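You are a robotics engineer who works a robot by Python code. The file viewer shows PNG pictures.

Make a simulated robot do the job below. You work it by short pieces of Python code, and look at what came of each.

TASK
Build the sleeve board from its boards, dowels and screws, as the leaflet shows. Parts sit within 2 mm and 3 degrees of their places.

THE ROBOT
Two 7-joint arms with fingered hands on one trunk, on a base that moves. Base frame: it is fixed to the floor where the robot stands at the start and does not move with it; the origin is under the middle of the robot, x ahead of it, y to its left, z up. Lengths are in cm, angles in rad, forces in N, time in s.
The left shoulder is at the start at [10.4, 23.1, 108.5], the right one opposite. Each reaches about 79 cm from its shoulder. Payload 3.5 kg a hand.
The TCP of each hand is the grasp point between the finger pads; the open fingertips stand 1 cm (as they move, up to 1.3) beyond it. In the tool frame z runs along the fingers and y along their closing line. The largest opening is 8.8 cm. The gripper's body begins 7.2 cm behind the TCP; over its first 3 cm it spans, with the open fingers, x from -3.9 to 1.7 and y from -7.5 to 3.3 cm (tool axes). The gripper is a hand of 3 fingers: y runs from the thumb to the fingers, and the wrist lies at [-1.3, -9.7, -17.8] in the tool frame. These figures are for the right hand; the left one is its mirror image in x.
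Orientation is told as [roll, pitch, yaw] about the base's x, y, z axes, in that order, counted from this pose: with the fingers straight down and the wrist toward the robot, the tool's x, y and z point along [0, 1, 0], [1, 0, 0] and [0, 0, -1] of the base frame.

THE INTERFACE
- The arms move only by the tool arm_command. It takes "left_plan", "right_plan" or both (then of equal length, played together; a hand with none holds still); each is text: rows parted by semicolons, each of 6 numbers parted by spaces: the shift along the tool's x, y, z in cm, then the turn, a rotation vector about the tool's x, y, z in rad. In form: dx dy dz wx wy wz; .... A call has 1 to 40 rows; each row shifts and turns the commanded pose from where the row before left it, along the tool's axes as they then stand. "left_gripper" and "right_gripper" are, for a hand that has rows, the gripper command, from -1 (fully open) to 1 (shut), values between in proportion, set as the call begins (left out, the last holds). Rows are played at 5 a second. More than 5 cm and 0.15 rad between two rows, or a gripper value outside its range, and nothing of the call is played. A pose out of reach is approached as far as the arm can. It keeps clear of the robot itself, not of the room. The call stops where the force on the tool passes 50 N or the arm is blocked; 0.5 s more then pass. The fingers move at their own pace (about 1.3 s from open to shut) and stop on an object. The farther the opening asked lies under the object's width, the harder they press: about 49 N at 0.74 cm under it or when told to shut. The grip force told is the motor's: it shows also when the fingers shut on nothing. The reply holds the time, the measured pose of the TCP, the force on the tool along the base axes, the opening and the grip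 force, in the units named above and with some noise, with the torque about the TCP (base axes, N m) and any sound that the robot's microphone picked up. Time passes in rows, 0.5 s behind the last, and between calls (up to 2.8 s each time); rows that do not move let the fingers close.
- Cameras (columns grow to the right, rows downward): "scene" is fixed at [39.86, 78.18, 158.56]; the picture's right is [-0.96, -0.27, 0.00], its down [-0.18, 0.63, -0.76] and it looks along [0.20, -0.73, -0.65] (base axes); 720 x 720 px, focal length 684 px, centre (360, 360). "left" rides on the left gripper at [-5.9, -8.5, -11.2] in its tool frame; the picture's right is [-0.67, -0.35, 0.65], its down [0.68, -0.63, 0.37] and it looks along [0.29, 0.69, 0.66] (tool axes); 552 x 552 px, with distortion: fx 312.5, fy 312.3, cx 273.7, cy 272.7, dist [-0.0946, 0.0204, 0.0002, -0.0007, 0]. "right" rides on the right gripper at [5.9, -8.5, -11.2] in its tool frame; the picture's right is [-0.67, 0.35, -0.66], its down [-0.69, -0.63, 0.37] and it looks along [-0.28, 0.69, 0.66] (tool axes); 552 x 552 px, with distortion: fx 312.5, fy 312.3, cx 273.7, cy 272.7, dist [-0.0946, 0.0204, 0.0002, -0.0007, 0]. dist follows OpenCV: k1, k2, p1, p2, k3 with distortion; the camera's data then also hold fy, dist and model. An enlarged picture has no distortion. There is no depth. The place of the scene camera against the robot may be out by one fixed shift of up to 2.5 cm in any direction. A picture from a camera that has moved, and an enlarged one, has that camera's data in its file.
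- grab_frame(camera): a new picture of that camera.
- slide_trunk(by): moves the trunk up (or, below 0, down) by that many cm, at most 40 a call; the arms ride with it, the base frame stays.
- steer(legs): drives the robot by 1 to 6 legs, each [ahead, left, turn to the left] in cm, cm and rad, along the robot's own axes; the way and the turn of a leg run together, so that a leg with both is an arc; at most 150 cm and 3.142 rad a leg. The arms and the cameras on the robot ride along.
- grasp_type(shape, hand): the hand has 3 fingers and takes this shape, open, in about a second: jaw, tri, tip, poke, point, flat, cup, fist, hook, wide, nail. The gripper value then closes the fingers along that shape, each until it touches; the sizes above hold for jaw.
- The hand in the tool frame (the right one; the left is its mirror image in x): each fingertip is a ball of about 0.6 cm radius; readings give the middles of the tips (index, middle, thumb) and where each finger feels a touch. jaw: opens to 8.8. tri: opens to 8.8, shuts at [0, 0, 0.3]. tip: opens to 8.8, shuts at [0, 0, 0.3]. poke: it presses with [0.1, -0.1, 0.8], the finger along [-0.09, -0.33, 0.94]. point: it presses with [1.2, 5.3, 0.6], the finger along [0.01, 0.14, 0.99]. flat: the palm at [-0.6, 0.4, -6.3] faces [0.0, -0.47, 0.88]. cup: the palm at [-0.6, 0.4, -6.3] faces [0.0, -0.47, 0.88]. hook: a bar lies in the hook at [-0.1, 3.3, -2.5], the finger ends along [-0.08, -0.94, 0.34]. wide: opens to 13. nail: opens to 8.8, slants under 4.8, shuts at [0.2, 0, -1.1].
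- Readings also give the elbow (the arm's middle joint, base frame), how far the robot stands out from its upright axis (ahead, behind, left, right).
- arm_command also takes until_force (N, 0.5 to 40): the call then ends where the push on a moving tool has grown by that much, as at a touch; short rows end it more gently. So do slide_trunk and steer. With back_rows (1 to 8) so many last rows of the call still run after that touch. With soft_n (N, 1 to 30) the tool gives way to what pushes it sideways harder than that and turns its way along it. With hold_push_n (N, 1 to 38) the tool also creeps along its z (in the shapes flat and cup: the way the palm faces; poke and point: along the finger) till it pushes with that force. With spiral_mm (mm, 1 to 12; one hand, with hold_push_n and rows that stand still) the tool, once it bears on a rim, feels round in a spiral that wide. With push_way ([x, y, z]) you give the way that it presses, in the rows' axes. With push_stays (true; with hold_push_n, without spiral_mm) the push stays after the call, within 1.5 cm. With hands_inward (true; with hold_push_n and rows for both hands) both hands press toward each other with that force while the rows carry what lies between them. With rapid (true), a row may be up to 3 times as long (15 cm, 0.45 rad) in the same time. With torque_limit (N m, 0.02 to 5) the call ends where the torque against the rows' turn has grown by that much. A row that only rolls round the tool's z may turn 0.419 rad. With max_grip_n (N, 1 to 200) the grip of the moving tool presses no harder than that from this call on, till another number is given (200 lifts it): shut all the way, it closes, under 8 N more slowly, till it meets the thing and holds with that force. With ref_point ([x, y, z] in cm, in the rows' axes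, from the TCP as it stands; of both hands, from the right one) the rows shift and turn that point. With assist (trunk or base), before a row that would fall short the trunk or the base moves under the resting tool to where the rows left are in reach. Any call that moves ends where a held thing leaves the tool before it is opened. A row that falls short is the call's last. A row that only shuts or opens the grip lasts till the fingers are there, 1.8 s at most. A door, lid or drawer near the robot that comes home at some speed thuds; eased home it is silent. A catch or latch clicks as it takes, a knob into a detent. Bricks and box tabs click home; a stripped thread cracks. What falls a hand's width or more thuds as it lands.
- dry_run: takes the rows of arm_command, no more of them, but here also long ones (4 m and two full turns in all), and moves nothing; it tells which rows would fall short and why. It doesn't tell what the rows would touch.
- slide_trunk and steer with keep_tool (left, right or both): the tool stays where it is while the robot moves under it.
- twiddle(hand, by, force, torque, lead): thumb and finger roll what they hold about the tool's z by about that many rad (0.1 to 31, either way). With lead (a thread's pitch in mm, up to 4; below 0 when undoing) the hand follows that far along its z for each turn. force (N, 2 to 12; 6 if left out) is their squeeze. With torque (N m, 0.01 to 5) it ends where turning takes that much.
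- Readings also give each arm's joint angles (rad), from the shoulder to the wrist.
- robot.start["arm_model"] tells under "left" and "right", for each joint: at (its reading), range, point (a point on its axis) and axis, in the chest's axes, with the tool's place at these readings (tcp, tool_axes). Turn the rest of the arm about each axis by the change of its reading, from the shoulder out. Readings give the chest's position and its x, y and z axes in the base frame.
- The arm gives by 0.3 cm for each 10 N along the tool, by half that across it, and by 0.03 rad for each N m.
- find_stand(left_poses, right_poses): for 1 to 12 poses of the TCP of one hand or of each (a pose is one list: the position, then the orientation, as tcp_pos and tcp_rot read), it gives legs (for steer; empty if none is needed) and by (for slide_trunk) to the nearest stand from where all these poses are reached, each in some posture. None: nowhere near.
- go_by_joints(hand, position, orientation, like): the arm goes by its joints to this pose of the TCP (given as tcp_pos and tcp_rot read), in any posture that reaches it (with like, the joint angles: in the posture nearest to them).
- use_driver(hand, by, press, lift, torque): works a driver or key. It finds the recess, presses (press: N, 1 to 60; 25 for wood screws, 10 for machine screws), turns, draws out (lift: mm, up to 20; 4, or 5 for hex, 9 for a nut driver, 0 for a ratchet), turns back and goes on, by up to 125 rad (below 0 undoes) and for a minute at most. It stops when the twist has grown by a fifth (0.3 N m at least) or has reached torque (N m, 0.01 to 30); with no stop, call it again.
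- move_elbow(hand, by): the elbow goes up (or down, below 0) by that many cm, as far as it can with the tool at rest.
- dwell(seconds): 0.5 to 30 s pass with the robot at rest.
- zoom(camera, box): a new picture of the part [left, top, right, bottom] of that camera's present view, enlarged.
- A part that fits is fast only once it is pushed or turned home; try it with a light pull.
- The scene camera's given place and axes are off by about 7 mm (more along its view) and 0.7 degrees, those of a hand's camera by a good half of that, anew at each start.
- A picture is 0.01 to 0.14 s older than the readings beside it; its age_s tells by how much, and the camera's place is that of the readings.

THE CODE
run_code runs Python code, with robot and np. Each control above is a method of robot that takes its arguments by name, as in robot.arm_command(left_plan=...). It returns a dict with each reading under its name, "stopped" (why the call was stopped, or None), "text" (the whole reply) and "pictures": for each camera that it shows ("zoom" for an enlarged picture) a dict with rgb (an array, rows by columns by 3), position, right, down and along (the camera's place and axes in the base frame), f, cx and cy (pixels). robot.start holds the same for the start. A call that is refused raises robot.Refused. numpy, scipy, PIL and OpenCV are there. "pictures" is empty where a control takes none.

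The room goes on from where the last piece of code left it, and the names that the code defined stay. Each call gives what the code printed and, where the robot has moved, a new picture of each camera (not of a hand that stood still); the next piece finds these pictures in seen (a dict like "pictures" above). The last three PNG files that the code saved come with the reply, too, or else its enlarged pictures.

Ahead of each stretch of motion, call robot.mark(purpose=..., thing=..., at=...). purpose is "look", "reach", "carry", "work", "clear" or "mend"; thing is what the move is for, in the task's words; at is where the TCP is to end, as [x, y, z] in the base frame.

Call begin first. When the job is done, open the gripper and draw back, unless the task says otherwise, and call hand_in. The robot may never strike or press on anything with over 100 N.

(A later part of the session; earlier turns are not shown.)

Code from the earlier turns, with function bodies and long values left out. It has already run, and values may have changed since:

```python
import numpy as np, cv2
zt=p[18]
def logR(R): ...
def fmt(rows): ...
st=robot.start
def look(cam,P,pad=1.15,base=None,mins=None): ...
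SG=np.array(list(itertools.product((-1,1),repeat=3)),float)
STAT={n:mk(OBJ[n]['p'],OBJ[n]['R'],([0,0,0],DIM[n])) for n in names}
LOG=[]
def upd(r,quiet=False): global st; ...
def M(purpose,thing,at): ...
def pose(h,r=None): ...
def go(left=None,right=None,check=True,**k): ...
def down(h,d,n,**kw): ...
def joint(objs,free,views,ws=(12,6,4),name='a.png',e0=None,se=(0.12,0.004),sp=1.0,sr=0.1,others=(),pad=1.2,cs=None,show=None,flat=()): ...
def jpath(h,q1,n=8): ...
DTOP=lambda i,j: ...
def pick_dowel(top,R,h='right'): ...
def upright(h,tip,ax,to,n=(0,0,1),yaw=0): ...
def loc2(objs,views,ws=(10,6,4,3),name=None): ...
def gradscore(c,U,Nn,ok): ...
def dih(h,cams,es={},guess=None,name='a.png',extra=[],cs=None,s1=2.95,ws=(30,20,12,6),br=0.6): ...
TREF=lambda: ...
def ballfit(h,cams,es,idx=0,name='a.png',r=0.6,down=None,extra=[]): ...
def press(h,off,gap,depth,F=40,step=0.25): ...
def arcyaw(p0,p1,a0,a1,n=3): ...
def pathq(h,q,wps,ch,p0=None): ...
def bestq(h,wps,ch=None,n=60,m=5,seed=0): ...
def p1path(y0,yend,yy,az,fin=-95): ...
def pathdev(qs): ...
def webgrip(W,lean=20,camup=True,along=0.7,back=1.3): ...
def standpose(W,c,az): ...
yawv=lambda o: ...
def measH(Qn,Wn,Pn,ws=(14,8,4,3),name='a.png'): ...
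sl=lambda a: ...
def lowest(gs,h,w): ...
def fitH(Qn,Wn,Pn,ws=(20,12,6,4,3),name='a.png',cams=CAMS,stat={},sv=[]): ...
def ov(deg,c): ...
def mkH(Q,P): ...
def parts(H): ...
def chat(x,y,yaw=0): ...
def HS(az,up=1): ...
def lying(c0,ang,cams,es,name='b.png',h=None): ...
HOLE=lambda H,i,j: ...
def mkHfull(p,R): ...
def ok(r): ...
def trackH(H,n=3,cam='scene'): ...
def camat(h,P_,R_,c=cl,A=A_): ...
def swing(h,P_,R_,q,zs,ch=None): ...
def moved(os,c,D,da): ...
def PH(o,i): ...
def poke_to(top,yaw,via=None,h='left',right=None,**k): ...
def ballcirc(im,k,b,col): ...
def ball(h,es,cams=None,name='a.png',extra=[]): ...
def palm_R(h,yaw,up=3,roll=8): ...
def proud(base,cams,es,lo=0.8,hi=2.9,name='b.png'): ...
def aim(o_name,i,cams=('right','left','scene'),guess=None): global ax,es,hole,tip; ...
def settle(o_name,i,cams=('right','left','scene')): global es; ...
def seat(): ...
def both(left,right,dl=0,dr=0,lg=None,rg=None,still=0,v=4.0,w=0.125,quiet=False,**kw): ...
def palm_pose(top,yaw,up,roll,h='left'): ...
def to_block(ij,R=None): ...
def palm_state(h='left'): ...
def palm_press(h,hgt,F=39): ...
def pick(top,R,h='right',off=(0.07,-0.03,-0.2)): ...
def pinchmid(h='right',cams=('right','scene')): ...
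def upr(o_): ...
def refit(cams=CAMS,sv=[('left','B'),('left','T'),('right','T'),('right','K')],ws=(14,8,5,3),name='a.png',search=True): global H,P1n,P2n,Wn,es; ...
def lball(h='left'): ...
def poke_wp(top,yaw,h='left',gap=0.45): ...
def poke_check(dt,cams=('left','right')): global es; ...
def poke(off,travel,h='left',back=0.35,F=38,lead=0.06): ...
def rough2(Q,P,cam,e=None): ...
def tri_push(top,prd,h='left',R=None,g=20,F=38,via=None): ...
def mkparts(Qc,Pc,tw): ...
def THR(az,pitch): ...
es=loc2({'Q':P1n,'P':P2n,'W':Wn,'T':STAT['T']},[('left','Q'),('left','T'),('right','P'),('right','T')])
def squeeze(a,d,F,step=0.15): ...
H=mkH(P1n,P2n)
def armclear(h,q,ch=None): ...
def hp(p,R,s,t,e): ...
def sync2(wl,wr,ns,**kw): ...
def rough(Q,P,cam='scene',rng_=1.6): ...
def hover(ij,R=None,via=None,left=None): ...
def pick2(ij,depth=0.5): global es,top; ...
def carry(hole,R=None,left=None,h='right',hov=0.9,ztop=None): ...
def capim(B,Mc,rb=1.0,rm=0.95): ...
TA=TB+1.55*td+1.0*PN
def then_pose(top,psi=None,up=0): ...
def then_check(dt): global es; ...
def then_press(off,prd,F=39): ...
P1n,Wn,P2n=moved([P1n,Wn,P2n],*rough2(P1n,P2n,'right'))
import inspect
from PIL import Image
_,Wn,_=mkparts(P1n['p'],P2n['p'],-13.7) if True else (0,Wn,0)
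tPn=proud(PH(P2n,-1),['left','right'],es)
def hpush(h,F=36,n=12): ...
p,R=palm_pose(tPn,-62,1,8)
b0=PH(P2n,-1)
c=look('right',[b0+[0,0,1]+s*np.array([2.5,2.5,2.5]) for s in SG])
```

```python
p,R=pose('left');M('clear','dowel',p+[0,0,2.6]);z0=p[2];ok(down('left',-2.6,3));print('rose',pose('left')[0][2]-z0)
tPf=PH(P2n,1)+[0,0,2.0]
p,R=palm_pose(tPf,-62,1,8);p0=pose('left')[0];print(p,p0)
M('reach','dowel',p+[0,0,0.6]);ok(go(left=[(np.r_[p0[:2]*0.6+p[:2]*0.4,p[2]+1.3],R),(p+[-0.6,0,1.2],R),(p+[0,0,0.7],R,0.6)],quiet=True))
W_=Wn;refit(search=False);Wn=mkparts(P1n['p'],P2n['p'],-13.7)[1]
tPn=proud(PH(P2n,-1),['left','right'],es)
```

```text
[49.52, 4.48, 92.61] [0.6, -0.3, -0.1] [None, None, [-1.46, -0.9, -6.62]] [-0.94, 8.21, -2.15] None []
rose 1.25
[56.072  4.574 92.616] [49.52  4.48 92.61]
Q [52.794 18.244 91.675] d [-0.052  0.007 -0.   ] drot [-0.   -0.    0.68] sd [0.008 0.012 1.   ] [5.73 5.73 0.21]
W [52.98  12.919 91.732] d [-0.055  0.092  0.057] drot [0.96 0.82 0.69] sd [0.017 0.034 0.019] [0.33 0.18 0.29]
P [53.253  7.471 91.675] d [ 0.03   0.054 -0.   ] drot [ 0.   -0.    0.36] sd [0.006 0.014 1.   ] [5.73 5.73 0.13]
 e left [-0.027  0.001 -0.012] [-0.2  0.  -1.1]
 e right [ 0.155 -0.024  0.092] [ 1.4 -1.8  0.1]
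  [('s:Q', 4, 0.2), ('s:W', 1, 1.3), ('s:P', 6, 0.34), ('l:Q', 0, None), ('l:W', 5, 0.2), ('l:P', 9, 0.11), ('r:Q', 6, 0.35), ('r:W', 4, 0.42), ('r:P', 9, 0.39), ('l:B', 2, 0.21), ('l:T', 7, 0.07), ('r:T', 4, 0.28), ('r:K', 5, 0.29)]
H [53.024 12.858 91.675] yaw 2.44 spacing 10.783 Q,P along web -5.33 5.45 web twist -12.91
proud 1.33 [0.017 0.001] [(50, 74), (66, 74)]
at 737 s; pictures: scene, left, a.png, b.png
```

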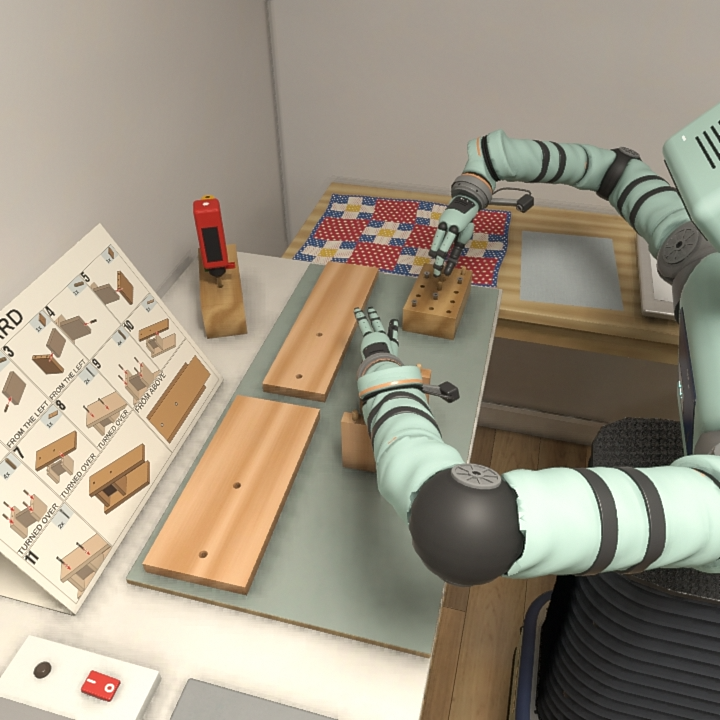

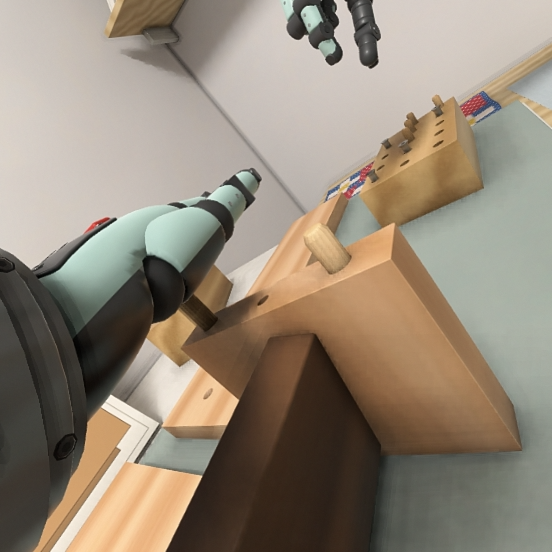

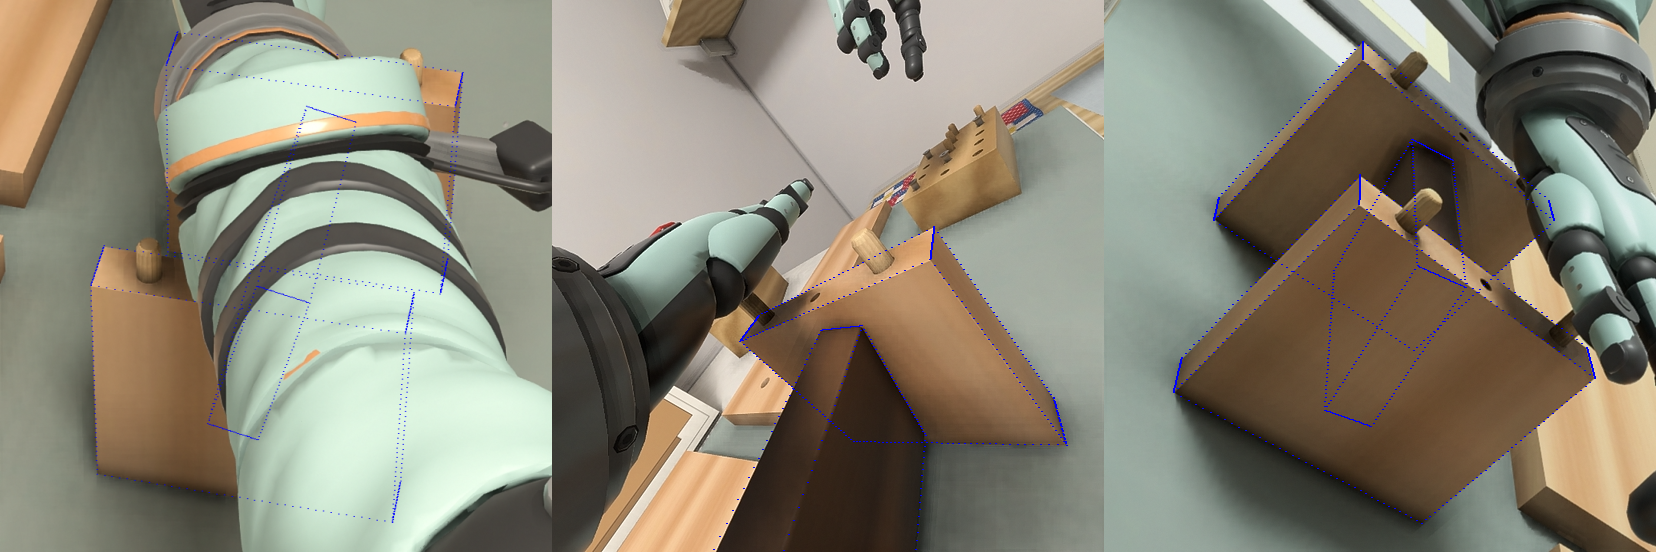

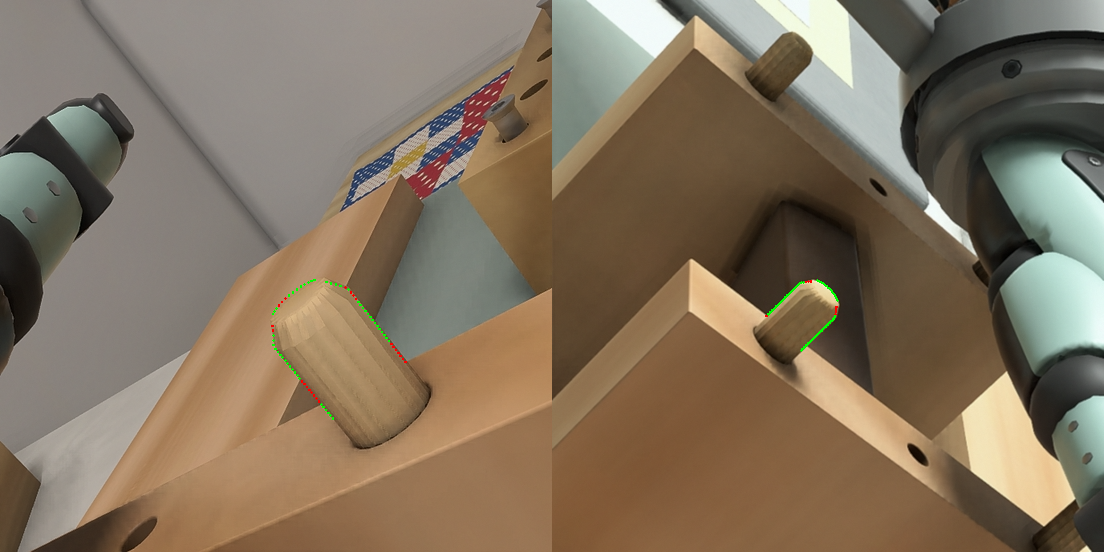

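```python
st.pop('left_touch',None)
p,R=pose('left');M('work','dowel',p-[0,0,1.9]);hpush('left',38,14);palm_state();print(st.get('left_touch'))
ok(down('left',0.4,4));palm_state()
```

```text
clock: 740.0
left_tcp_pos: [56.32, 4.68, 90.97]
left_tcp_rot: [-0.138, -0.471, -1.017]
left_contact_force: [8.1, -4.0, 36.7]
left_mean force: [5.39, -3.53, 25.83]
left_ft_torque: [1.39, 0.45, -0.29]
left_grip_width: 0.0
left_gripper_force: 0.0
left_shape: flat
left_fingertips: [[-0.94, 8.21, -2.15], [0.97, 8.88, -1.6], [-3.32, 4.82, -3.97]]
left_touch: [-, -, [-1.5, -0.8, -6.12]]
left_joint angles: [1.908, 0.99, -1.772, 1.892, 0.304, -0.106, 1.623]
left_elbow: [39.15, 44.79, 113.45]
right_tcp_pos: [50.01, -11.18, 101.44]
right_tcp_rot: [-0.003, -0.444, 1.231]
right_contact_force: [0.0, -0.6, -
palm over post 0.46 contact at [56.34  7.85] F [ 8.1 -4.  36.7]
[None, None, [-1.5, -0.8, -6.12]]
[56.37, 4.73, 90.89] [6.5, -5.3, 43.1] [None, None, [-1.41, -0.77, -6.12]] [-0.94, 8.21, -2.15] None []
palm over post 0.38 contact at [56.18  7.68] F [ 6.5 -5.3 43.1]
at 742 s; pictures: scene, left
```

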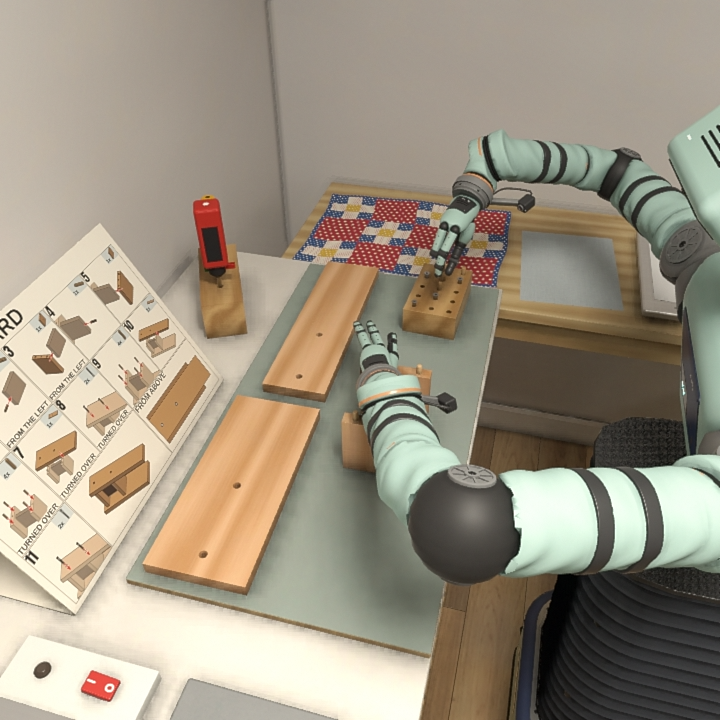

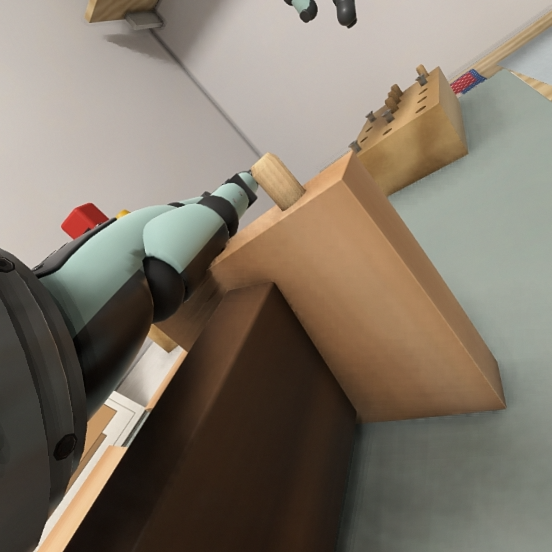

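```python
p,R=pose('left');M('clear','dowel',p+[0,0,3.3]);ok(down('left',-5.0,5));st.pop('left_touch',None)
refit(search=False,name=None);Wn=mkparts(P1n['p'],P2n['p'],-13.7)[1]
tPf=proud(PH(P2n,1),['left','right'],es)
tPn=proud(PH(P2n,-1),['left','right'],es,name='c.png')
```

```text
[56.17, 4.75, 94.22] [-1.0, -0.5, -0.2] [None, None, [-1.41, -0.77, -6.12]] [-0.94, 8.21, -2.15] None []
Q [52.707 18.332 91.675] d [-0.087  0.087  0.   ] drot [0.   0.   0.02] sd [0.008 0.014 1.   ] [5.73 5.73 0.27]
W [53.054 13.234 91.502] d [ 0.031  0.376 -0.173] drot [-2.35  0.35 -2.79] sd [0.054 0.063 0.061] [0.56 0.29 0.6 ]
P [53.139  7.542 91.675] d [-0.114  0.07  -0.   ] drot [ 0.   -0.   -0.08] sd [0.007 0.017 1.   ] [5.73 5.73 0.15]
 e left [-0.034 -0.025  0.027] [-1.2 -0.4 -1.1]
 e right [ 0.232 -0.017  0.13 ] [ 0.2 -1.   0.1]
  [('s:Q', 4, 0.19), ('s:W', 0, None), ('s:P', 3, 0.05), ('l:Q', 0, None), ('l:W', 5, 0.27), ('l:P', 9, 0.15), ('r:Q', 6, 0.34), ('r:W', 2, 0.28), ('r:P', 9, 0.34), ('l:B', 2, 1.06), ('l:T', 8, 0.09), ('r:T', 4, 0.31), ('r:K', 5, 0.24)]
H [52.923 12.937 91.675] yaw 2.29 spacing 10.799 Q,P along web -5.08 5.69 web twist -13.18
proud 1.21 [ 0.006 -0.014] [(64, 74), (70, 74)]
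proud 1.33 [0.016 0.004] [(52, 74), (66, 74)]
at 743 s; pictures: scene, left, b.png, c.png
```

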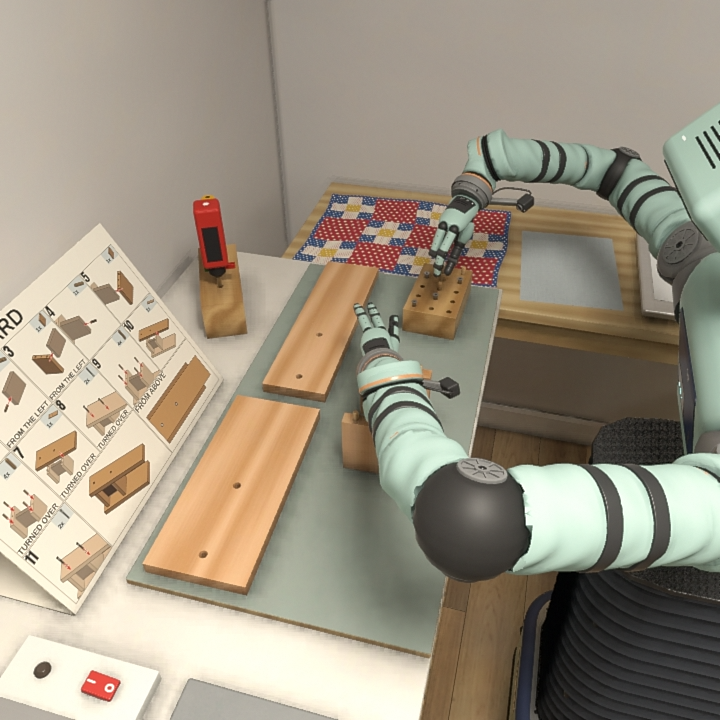

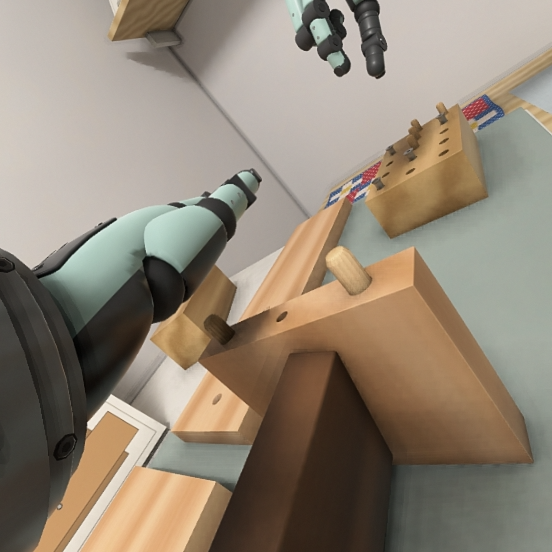

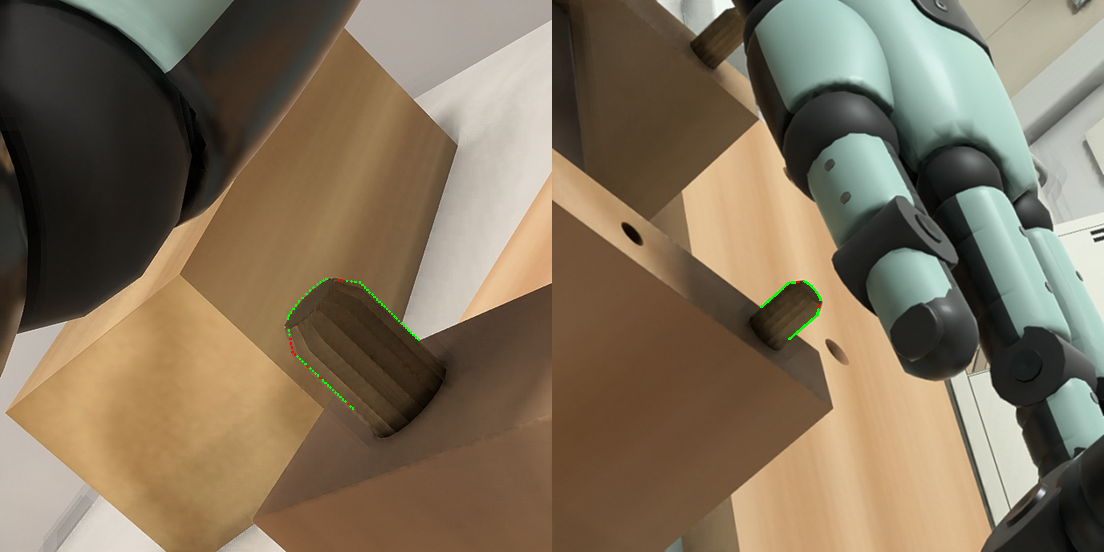

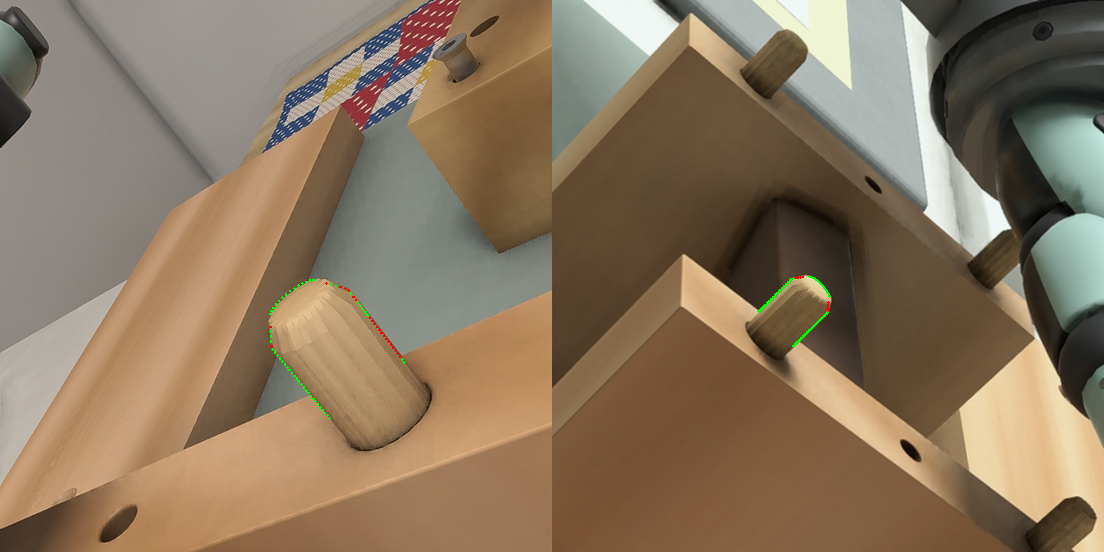

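```python
def home_press(top,yaw,up=1,roll=8,via=(),h='left',extra=9.0,lift=4.6):
    p,R=palm_pose(top,yaw,up,roll,h);st.pop(h+'_touch',None)
    M('reach','dowel',p+[0,0,0.3]);ok(go(**{h:[(p+np.array(v_),R) for v_ in via]+[(p+[0,0,0.3],R,0.8)]},quiet=True))
    M('work','dowel',p-[0,0,0.9]);R_=pose(h)[1]
    r=ok(upd(robot.arm_command(**{h+'_plan':fmt([np.zeros(6)]*11)},hold_push_n=38,push_way=list(R_.T@np.array([0,0,-1.]))),True));palm_state(h)
    F0=np.linalg.norm(st[h+'_contact_force']);d=np.clip((47.5-F0)/16.0,0.1,1.0)
    ok(down(h,d,int(np.ceil(d/0.15))));palm_state(h);print('|F|',np.linalg.norm(st[h+'_contact_force']))
    M('clear','dowel',pose(h)[0]+[0,0,lift-1.8]);ok(down(h,-lift,4));st.pop(h+'_touch',None)
home_press(tPf,-64,-4,10)
refit(search=False,name=None);Wn=mkparts(P1n['p'],P2n['p'],-13.7)[1]
tPf=proud(PH(P2n,1),['left','right'],es)
```

```text
palm over post 0.70 contact at [56.56  7.26] F [ 5.3 -1.1 38.7]
[55.59, 5.08, 90.58] [7.6, -2.3, 38.5] [None, None, [-1.55, -0.25, -5.95]] [-0.94, 8.21, -2.15] None []
palm over post 0.20 contact at [55.8   7.64] F [ 7.6 -2.3 38.5]
|F| 39.31030399271926
[55.4, 5.24, 93.78] [0.0, 0.9, 0.2] [None, None, [-1.55, -0.25, -5.95]] [-0.94, 8.21, -2.15] None []
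Q [52.539 18.622 91.675] d [-0.169  0.291  0.   ] drot [-0.   -0.   -0.88] sd [0.009 0.011 1.   ] [5.73 5.73 0.19]
W [53.002 12.856 91.223] d [ 0.079 -0.08  -0.452] drot [11.55  8.35 12.05] sd [0.03  0.147 0.044] [0.69 0.33 0.74]
P [52.929  7.785 91.675] d [-0.21   0.244 -0.   ] drot [ 0.    0.   -0.32] sd [0.011 0.019 1.   ] [5.73 5.73 0.16]
 e left [ 0.06  -0.038 -0.071] [0.3 0.6 0.7]
 e right [ 0.244 -0.007  0.114] [ 0.4 -1.4  0.4]
  [('s:Q', 4, 0.13), ('s:W', 1, 0.63), ('s:P', 1, 0.27), ('l:Q', 0, None), ('l:W', 3, 0.34), ('l:P', 9, 0.16), ('r:Q', 6, 0.29), ('r:W', 3, 0.22), ('r:P', 9, 0.32), ('l:B', 2, 0.07), ('l:T', 8, 0.1), ('r:T', 4, 0.31), ('r:K', 5, 0.24)]
H [52.734 13.204 91.675] yaw 2.06 spacing 10.844 Q,P along web -5.67 4.69 web twist -4.37
proud 1.03 [ 0.017 -0.01 ] [(44, 74), (70, 74)]
at 749 s; pictures: scene, left, b.png
```

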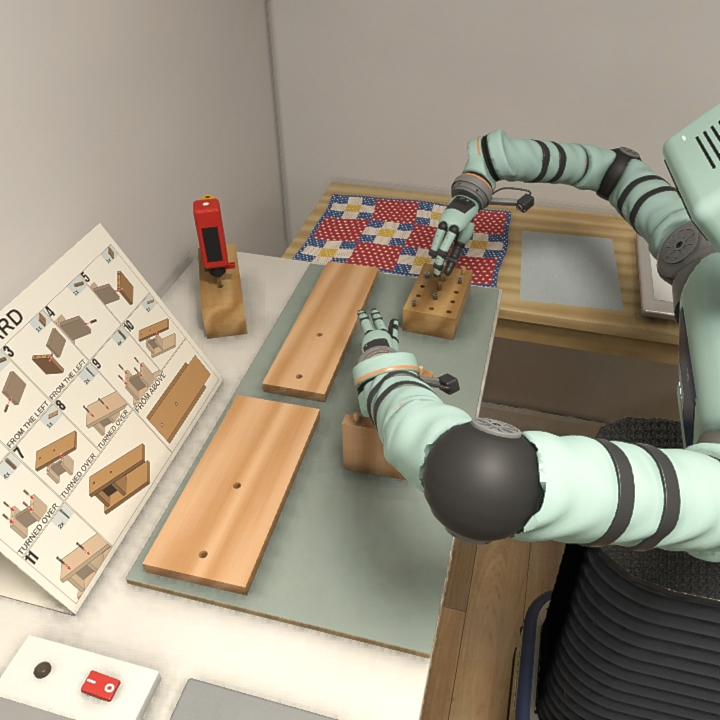

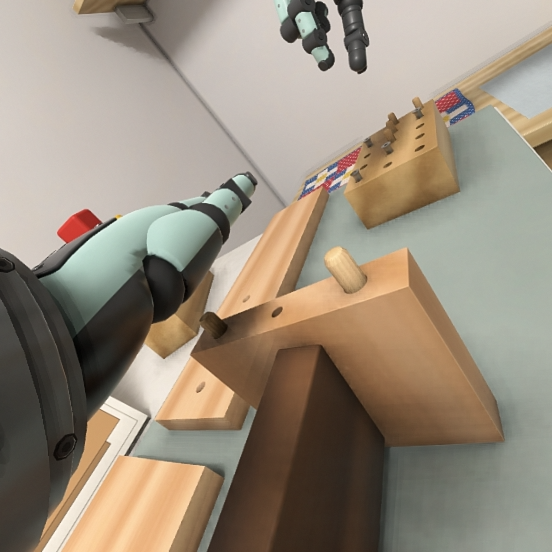

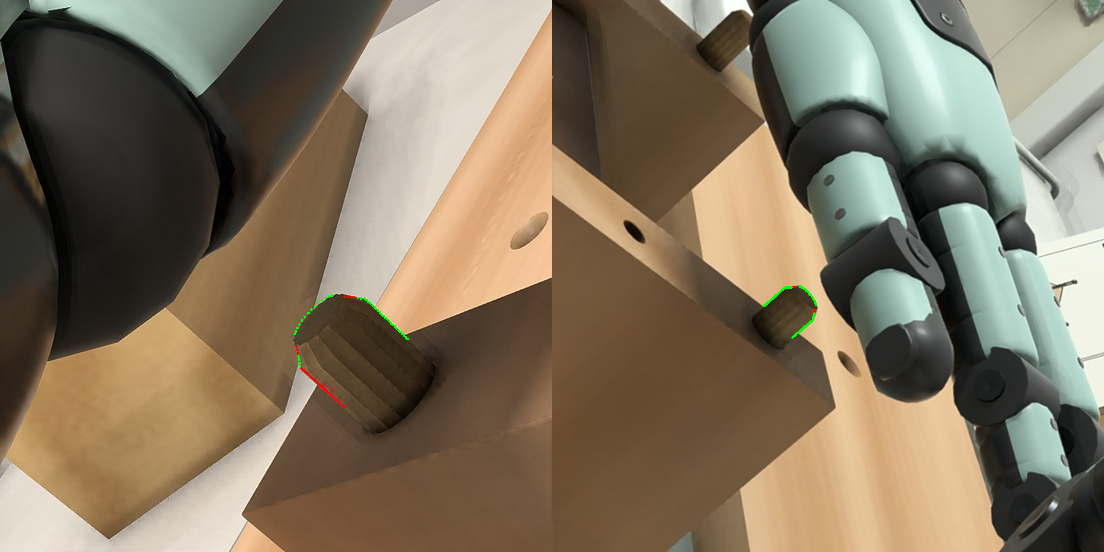

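```python
tPn=proud(PH(P2n,-1),['left','right'],es,name=None)
home_press(tPn,-62,-2,9,via=[(1.0,0,1.7)])
p=pose('left')[0];print(p)
refit(search=False,name=None);Wn=mkparts(P1n['p'],P2n['p'],-10)[1]
tPn=proud(PH(P2n,-1),['left','right'],es)
```

```text
proud 1.34 [0.014 0.011] [(49, 74), (65, 74)]
palm over post 0.25 contact at [48.34  7.63] F [ 4.6 -1.2 36.6]
[49.35, 5.03, 90.85] [1.9, 0.3, 9.9] [None, None, [-1.41, -0.29, -5.87]] [-0.94, 8.21, -2.15] stopped in row 5 (left hand): the force on the tool passed its limit at 51 N (the readings are from after the stop); the commanded pose is now the measured one []
palm over post 0.46 contact at [48.64  7.43] F [1.9 0.3 9.9]
|F| 10.085137579626766
[49.2, 5.11, 95.17] [0.5, 0.2, -0.5] [None, None, [-1.41, -0.29, -5.87]] [-0.94, 8.21, -2.15] None []
[49.2   5.11 95.17]
Q [52.721 18.467 91.675] d [ 0.183 -0.156  0.   ] drot [-0.   -0.   -2.19] sd [0.009 0.009 1.   ] [5.73 5.73 0.15]
W [52.65  13.043 91.78 ] d [-0.084 -0.161  0.104] drot [-0.55  4.17 -2.98] sd [0.02  0.031 0.034] [0.31 0.28 0.24]
P [52.647  7.588 91.675] d [-0.283 -0.197  0.   ] drot [-0.   -0.   -2.85] sd [0.046 0.011 1.   ] [5.73 5.73 0.14]
 e left [-0.072 -0.039 -0.076] [-1.2 -0.2 -5.3]
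 e right [ 0.169 -0.019  0.175] [-0.2 -0.6 -2.3]
  [('s:Q', 8, 0.72), ('s:W', 2, 0.89), ('s:P', 3, 0.45), ('l:Q', 0, None), ('l:W', 5, 0.36), ('l:P', 8, 0.34), ('r:Q', 6, 0.71), ('r:W', 2, 0.58), ('r:P', 4, 1.32), ('l:B', 2, 0.25), ('l:T', 7, 0.18), ('r:T', 4, 0.37), ('r:K', 5, 0.27)]
H [52.684 13.027 91.675] yaw -0.39 spacing 10.879 Q,P along web -5.43 5.45 web twist -9.52
proud 1.27 [ 0.038 -0.049] [(53, 74), (21, 74)]
at 757 s; hardest force stop 51 N; pictures: scene, left, b.png
```

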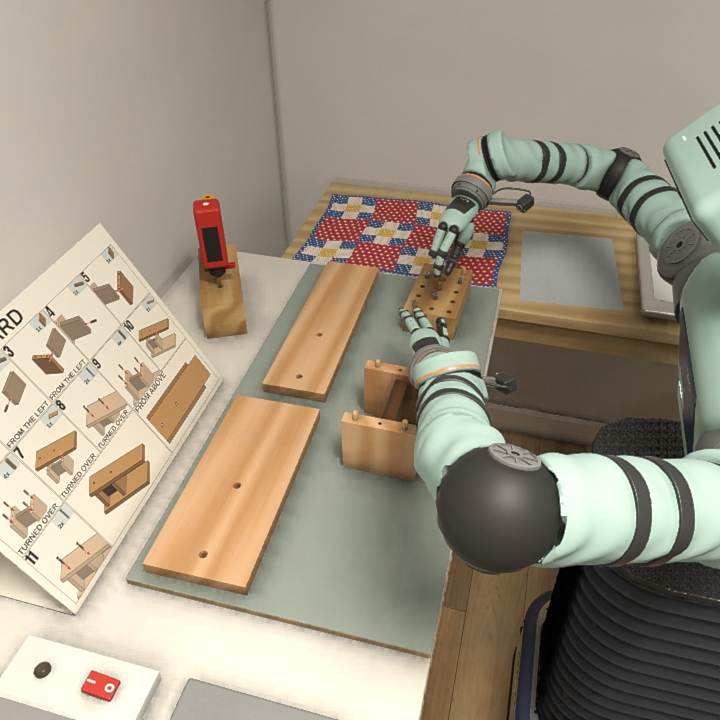

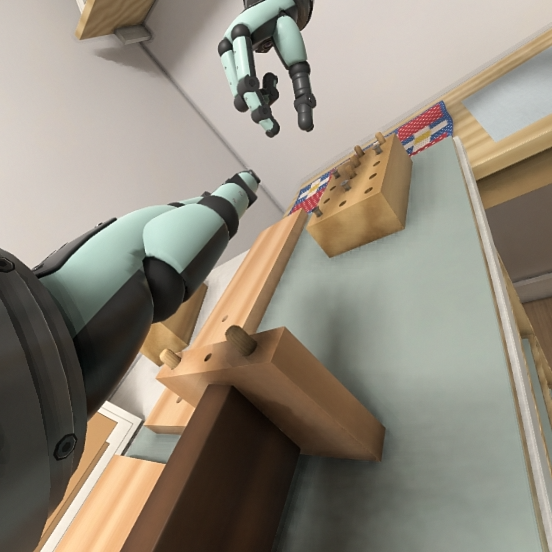

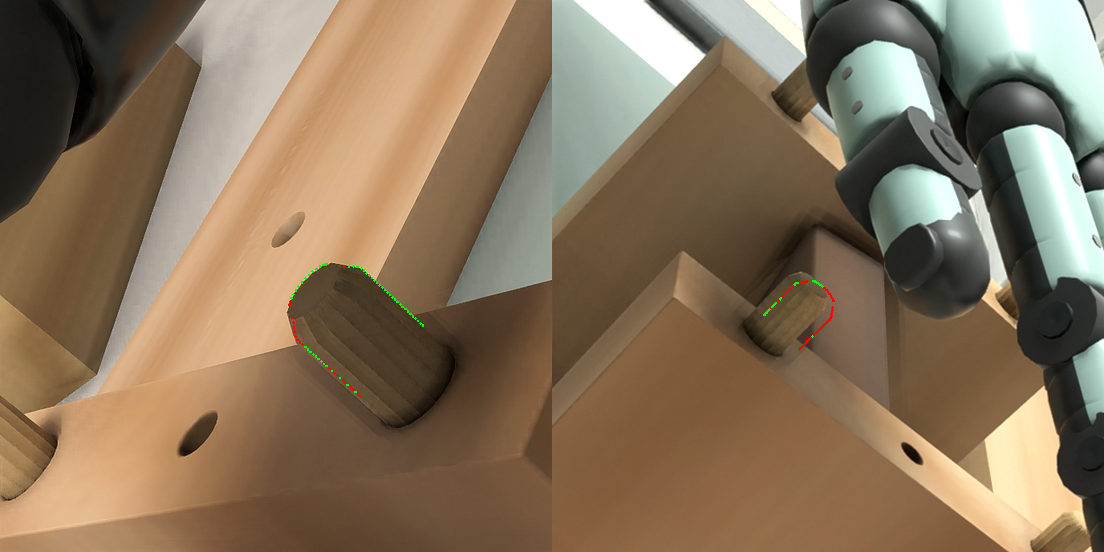

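```python
refit(search=True,name='a.png');tw=np.degrees(np.arcsin(Wn['R'][:,0]@H['R'][:,0]));Wn=mkparts(P1n['p'],P2n['p'],tw)[1]
for o_,i_ in ((P2n,-1),(P2n,1)): proud(PH(o_,i_),['left'],es,name=None)
for o_,i_ in ((P2n,1),(P1n,1)): proud(PH(o_,i_),['scene'],es,name=None)
for i_,l_ in enumerate(LOG):
    for h_ in ('left','right'):
        if l_.get(h_+'_shape')=='poke' and (i_==0 or LOG[i_-1].get(h_+'_shape')!='poke' or np.linalg.norm(np.array(l_[h_+'_tcp_pos'])-LOG[i_-1][h_+'_tcp_pos'])>0.3):
            print(i_,h_[0],l_[h_+'_tcp_pos'],np.round(np.degrees(l_[h_+'_tcp_rot'])),l_[h_+'_contact_force'],l_[h_+'_fingertips'][0],(l_.get(h_+'_touch') or [0])[0],(l_['stopped'] or '')[:16],'| other',l_[{'left':'right','right':'left'}[h_]+'_contact_force'],l_[{'left':'right','right':'left'}[h_]+'_gripper_force'])
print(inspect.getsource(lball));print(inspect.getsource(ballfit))
```

```text
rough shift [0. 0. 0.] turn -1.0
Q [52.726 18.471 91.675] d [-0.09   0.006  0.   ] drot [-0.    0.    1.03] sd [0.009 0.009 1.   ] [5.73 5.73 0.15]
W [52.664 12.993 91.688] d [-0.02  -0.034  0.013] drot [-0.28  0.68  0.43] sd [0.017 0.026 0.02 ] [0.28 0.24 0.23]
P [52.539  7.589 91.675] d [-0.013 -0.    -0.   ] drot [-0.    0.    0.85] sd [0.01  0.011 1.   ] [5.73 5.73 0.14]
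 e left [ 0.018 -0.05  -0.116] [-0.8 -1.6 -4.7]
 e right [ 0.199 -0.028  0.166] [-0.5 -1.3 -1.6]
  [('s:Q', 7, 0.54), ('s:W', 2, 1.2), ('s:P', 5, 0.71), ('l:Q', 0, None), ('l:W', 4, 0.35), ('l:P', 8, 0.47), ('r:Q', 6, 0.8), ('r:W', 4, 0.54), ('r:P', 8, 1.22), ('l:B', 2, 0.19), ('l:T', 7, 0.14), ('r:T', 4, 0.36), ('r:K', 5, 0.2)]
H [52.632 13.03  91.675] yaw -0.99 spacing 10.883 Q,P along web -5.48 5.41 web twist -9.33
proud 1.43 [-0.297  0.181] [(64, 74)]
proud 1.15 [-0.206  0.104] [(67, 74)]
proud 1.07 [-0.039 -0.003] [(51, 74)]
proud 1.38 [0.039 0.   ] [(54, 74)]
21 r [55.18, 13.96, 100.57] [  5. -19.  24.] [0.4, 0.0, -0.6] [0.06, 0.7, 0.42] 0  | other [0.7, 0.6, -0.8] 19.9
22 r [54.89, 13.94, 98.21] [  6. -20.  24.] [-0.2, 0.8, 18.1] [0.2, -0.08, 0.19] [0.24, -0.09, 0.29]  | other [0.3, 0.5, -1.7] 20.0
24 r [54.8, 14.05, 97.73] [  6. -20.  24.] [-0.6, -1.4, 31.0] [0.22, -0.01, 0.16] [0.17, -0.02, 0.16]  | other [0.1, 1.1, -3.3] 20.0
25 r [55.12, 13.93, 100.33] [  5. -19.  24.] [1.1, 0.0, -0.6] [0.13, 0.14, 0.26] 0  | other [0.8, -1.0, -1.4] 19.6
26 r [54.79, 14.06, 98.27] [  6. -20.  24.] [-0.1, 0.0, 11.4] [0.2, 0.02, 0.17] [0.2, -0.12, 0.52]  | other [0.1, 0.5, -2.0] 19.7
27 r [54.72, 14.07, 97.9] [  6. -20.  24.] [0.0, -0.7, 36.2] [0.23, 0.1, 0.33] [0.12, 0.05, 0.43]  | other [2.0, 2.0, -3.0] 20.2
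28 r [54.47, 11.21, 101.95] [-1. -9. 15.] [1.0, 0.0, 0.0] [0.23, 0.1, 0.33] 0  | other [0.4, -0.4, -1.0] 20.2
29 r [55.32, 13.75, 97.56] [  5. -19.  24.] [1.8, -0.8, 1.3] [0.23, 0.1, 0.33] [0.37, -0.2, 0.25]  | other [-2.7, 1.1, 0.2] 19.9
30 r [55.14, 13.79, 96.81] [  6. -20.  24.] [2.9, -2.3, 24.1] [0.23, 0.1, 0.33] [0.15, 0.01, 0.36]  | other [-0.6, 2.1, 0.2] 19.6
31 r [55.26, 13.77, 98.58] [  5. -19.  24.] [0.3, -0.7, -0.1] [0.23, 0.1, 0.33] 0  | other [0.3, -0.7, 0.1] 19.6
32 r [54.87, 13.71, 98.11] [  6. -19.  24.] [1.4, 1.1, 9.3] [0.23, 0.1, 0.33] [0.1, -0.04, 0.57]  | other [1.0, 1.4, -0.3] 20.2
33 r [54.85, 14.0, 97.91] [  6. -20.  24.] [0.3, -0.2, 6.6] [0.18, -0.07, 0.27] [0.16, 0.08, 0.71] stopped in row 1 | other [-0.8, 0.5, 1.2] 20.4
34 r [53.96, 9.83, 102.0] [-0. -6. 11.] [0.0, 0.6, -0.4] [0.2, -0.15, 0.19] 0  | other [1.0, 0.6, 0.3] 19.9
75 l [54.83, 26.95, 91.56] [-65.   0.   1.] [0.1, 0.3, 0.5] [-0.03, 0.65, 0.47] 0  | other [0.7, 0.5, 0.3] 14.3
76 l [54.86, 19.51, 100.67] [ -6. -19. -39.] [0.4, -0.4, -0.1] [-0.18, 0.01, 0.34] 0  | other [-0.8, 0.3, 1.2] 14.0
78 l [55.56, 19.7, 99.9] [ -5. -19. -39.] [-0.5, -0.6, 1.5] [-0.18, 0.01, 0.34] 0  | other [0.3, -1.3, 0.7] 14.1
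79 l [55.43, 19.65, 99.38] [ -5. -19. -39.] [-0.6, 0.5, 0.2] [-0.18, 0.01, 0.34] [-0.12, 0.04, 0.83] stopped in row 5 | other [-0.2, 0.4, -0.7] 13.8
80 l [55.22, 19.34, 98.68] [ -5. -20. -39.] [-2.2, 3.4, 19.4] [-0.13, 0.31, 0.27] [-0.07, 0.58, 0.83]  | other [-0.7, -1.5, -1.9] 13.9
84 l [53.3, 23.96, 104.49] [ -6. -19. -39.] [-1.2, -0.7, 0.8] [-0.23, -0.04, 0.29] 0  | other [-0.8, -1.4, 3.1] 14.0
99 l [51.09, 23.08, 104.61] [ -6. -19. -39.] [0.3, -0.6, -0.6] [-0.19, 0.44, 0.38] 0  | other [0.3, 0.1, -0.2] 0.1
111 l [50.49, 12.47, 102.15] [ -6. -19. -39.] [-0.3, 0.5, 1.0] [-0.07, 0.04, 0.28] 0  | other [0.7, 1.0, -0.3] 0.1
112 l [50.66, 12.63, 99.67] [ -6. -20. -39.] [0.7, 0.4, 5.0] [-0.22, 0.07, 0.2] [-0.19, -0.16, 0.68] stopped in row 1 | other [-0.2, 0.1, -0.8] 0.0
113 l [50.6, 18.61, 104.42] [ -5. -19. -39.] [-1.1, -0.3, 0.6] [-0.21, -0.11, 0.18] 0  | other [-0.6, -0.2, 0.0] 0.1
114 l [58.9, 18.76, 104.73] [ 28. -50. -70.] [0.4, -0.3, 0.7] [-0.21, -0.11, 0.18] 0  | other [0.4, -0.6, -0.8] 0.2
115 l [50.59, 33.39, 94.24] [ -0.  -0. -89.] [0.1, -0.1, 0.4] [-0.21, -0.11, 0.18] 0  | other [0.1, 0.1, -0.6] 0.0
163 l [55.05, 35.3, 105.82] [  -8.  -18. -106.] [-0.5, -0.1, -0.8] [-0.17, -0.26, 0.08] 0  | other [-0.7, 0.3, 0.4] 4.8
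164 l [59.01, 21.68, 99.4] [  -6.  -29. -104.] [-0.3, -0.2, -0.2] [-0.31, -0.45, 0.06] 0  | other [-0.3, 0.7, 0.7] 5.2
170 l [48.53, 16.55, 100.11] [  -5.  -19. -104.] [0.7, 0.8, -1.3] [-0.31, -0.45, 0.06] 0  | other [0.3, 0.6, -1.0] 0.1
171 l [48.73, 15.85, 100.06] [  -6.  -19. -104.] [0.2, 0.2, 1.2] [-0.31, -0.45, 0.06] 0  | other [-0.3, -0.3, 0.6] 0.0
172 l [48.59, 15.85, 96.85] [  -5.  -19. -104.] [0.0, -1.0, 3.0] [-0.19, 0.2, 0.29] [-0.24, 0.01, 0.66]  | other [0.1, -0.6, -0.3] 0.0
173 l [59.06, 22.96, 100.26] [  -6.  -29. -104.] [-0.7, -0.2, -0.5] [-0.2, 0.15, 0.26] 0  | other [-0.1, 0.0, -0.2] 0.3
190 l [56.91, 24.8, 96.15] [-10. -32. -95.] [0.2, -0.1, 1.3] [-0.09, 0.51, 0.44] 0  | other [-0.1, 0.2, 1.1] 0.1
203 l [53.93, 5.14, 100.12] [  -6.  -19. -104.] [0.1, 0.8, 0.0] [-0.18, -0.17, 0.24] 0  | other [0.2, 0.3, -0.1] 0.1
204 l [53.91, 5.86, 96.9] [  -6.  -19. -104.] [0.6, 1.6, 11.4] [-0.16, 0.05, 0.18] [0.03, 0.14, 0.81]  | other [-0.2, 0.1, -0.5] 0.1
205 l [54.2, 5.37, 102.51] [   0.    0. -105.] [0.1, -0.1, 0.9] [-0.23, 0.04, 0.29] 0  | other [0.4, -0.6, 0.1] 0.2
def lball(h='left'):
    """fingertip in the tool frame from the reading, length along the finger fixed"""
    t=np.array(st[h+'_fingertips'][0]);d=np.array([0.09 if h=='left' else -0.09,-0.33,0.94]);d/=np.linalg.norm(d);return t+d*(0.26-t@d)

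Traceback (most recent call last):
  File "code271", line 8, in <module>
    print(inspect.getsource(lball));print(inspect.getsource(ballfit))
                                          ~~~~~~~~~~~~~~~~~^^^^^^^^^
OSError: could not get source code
at 757 s; pictures: a.png
```

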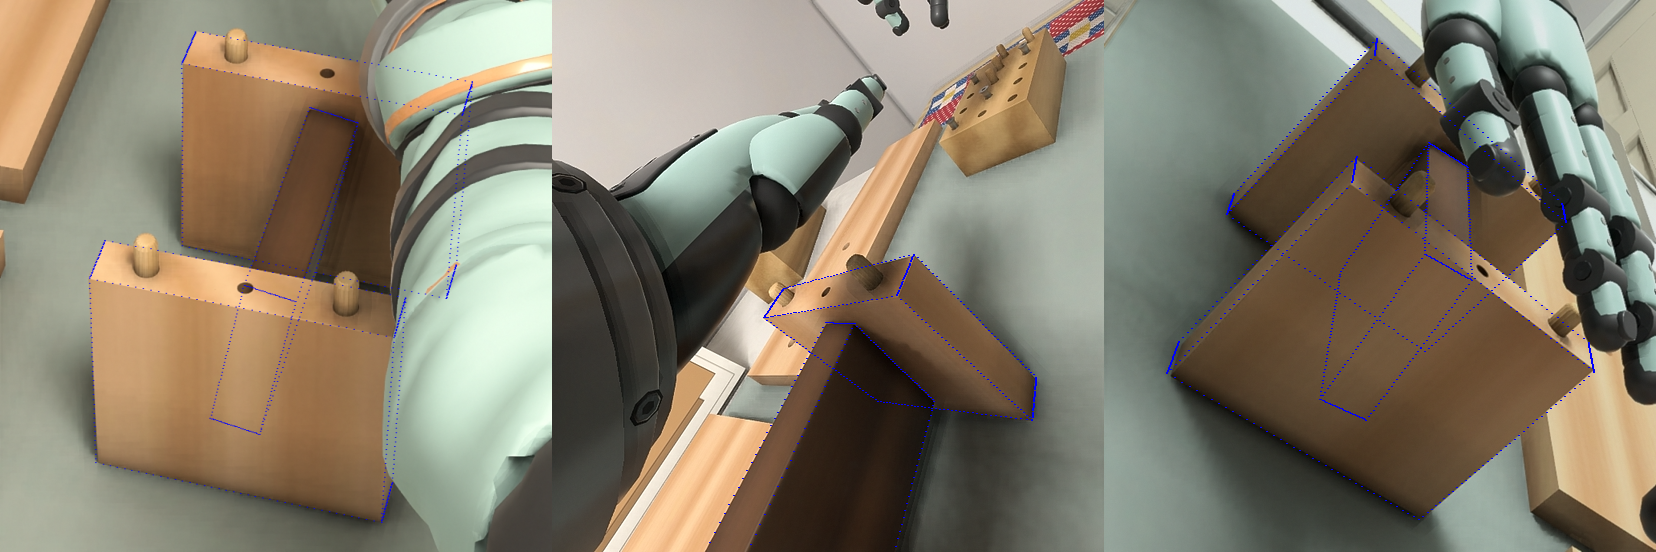

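```python
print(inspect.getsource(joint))
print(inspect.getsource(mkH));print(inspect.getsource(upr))
print({k_:(v_ if k_!='R' else 0) for k_,v_ in STAT['B'].items()})
```

```text
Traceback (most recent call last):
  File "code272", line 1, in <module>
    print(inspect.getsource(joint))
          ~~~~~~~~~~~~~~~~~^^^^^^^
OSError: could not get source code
at 757 s; pictures: none, as the robot has not moved
```

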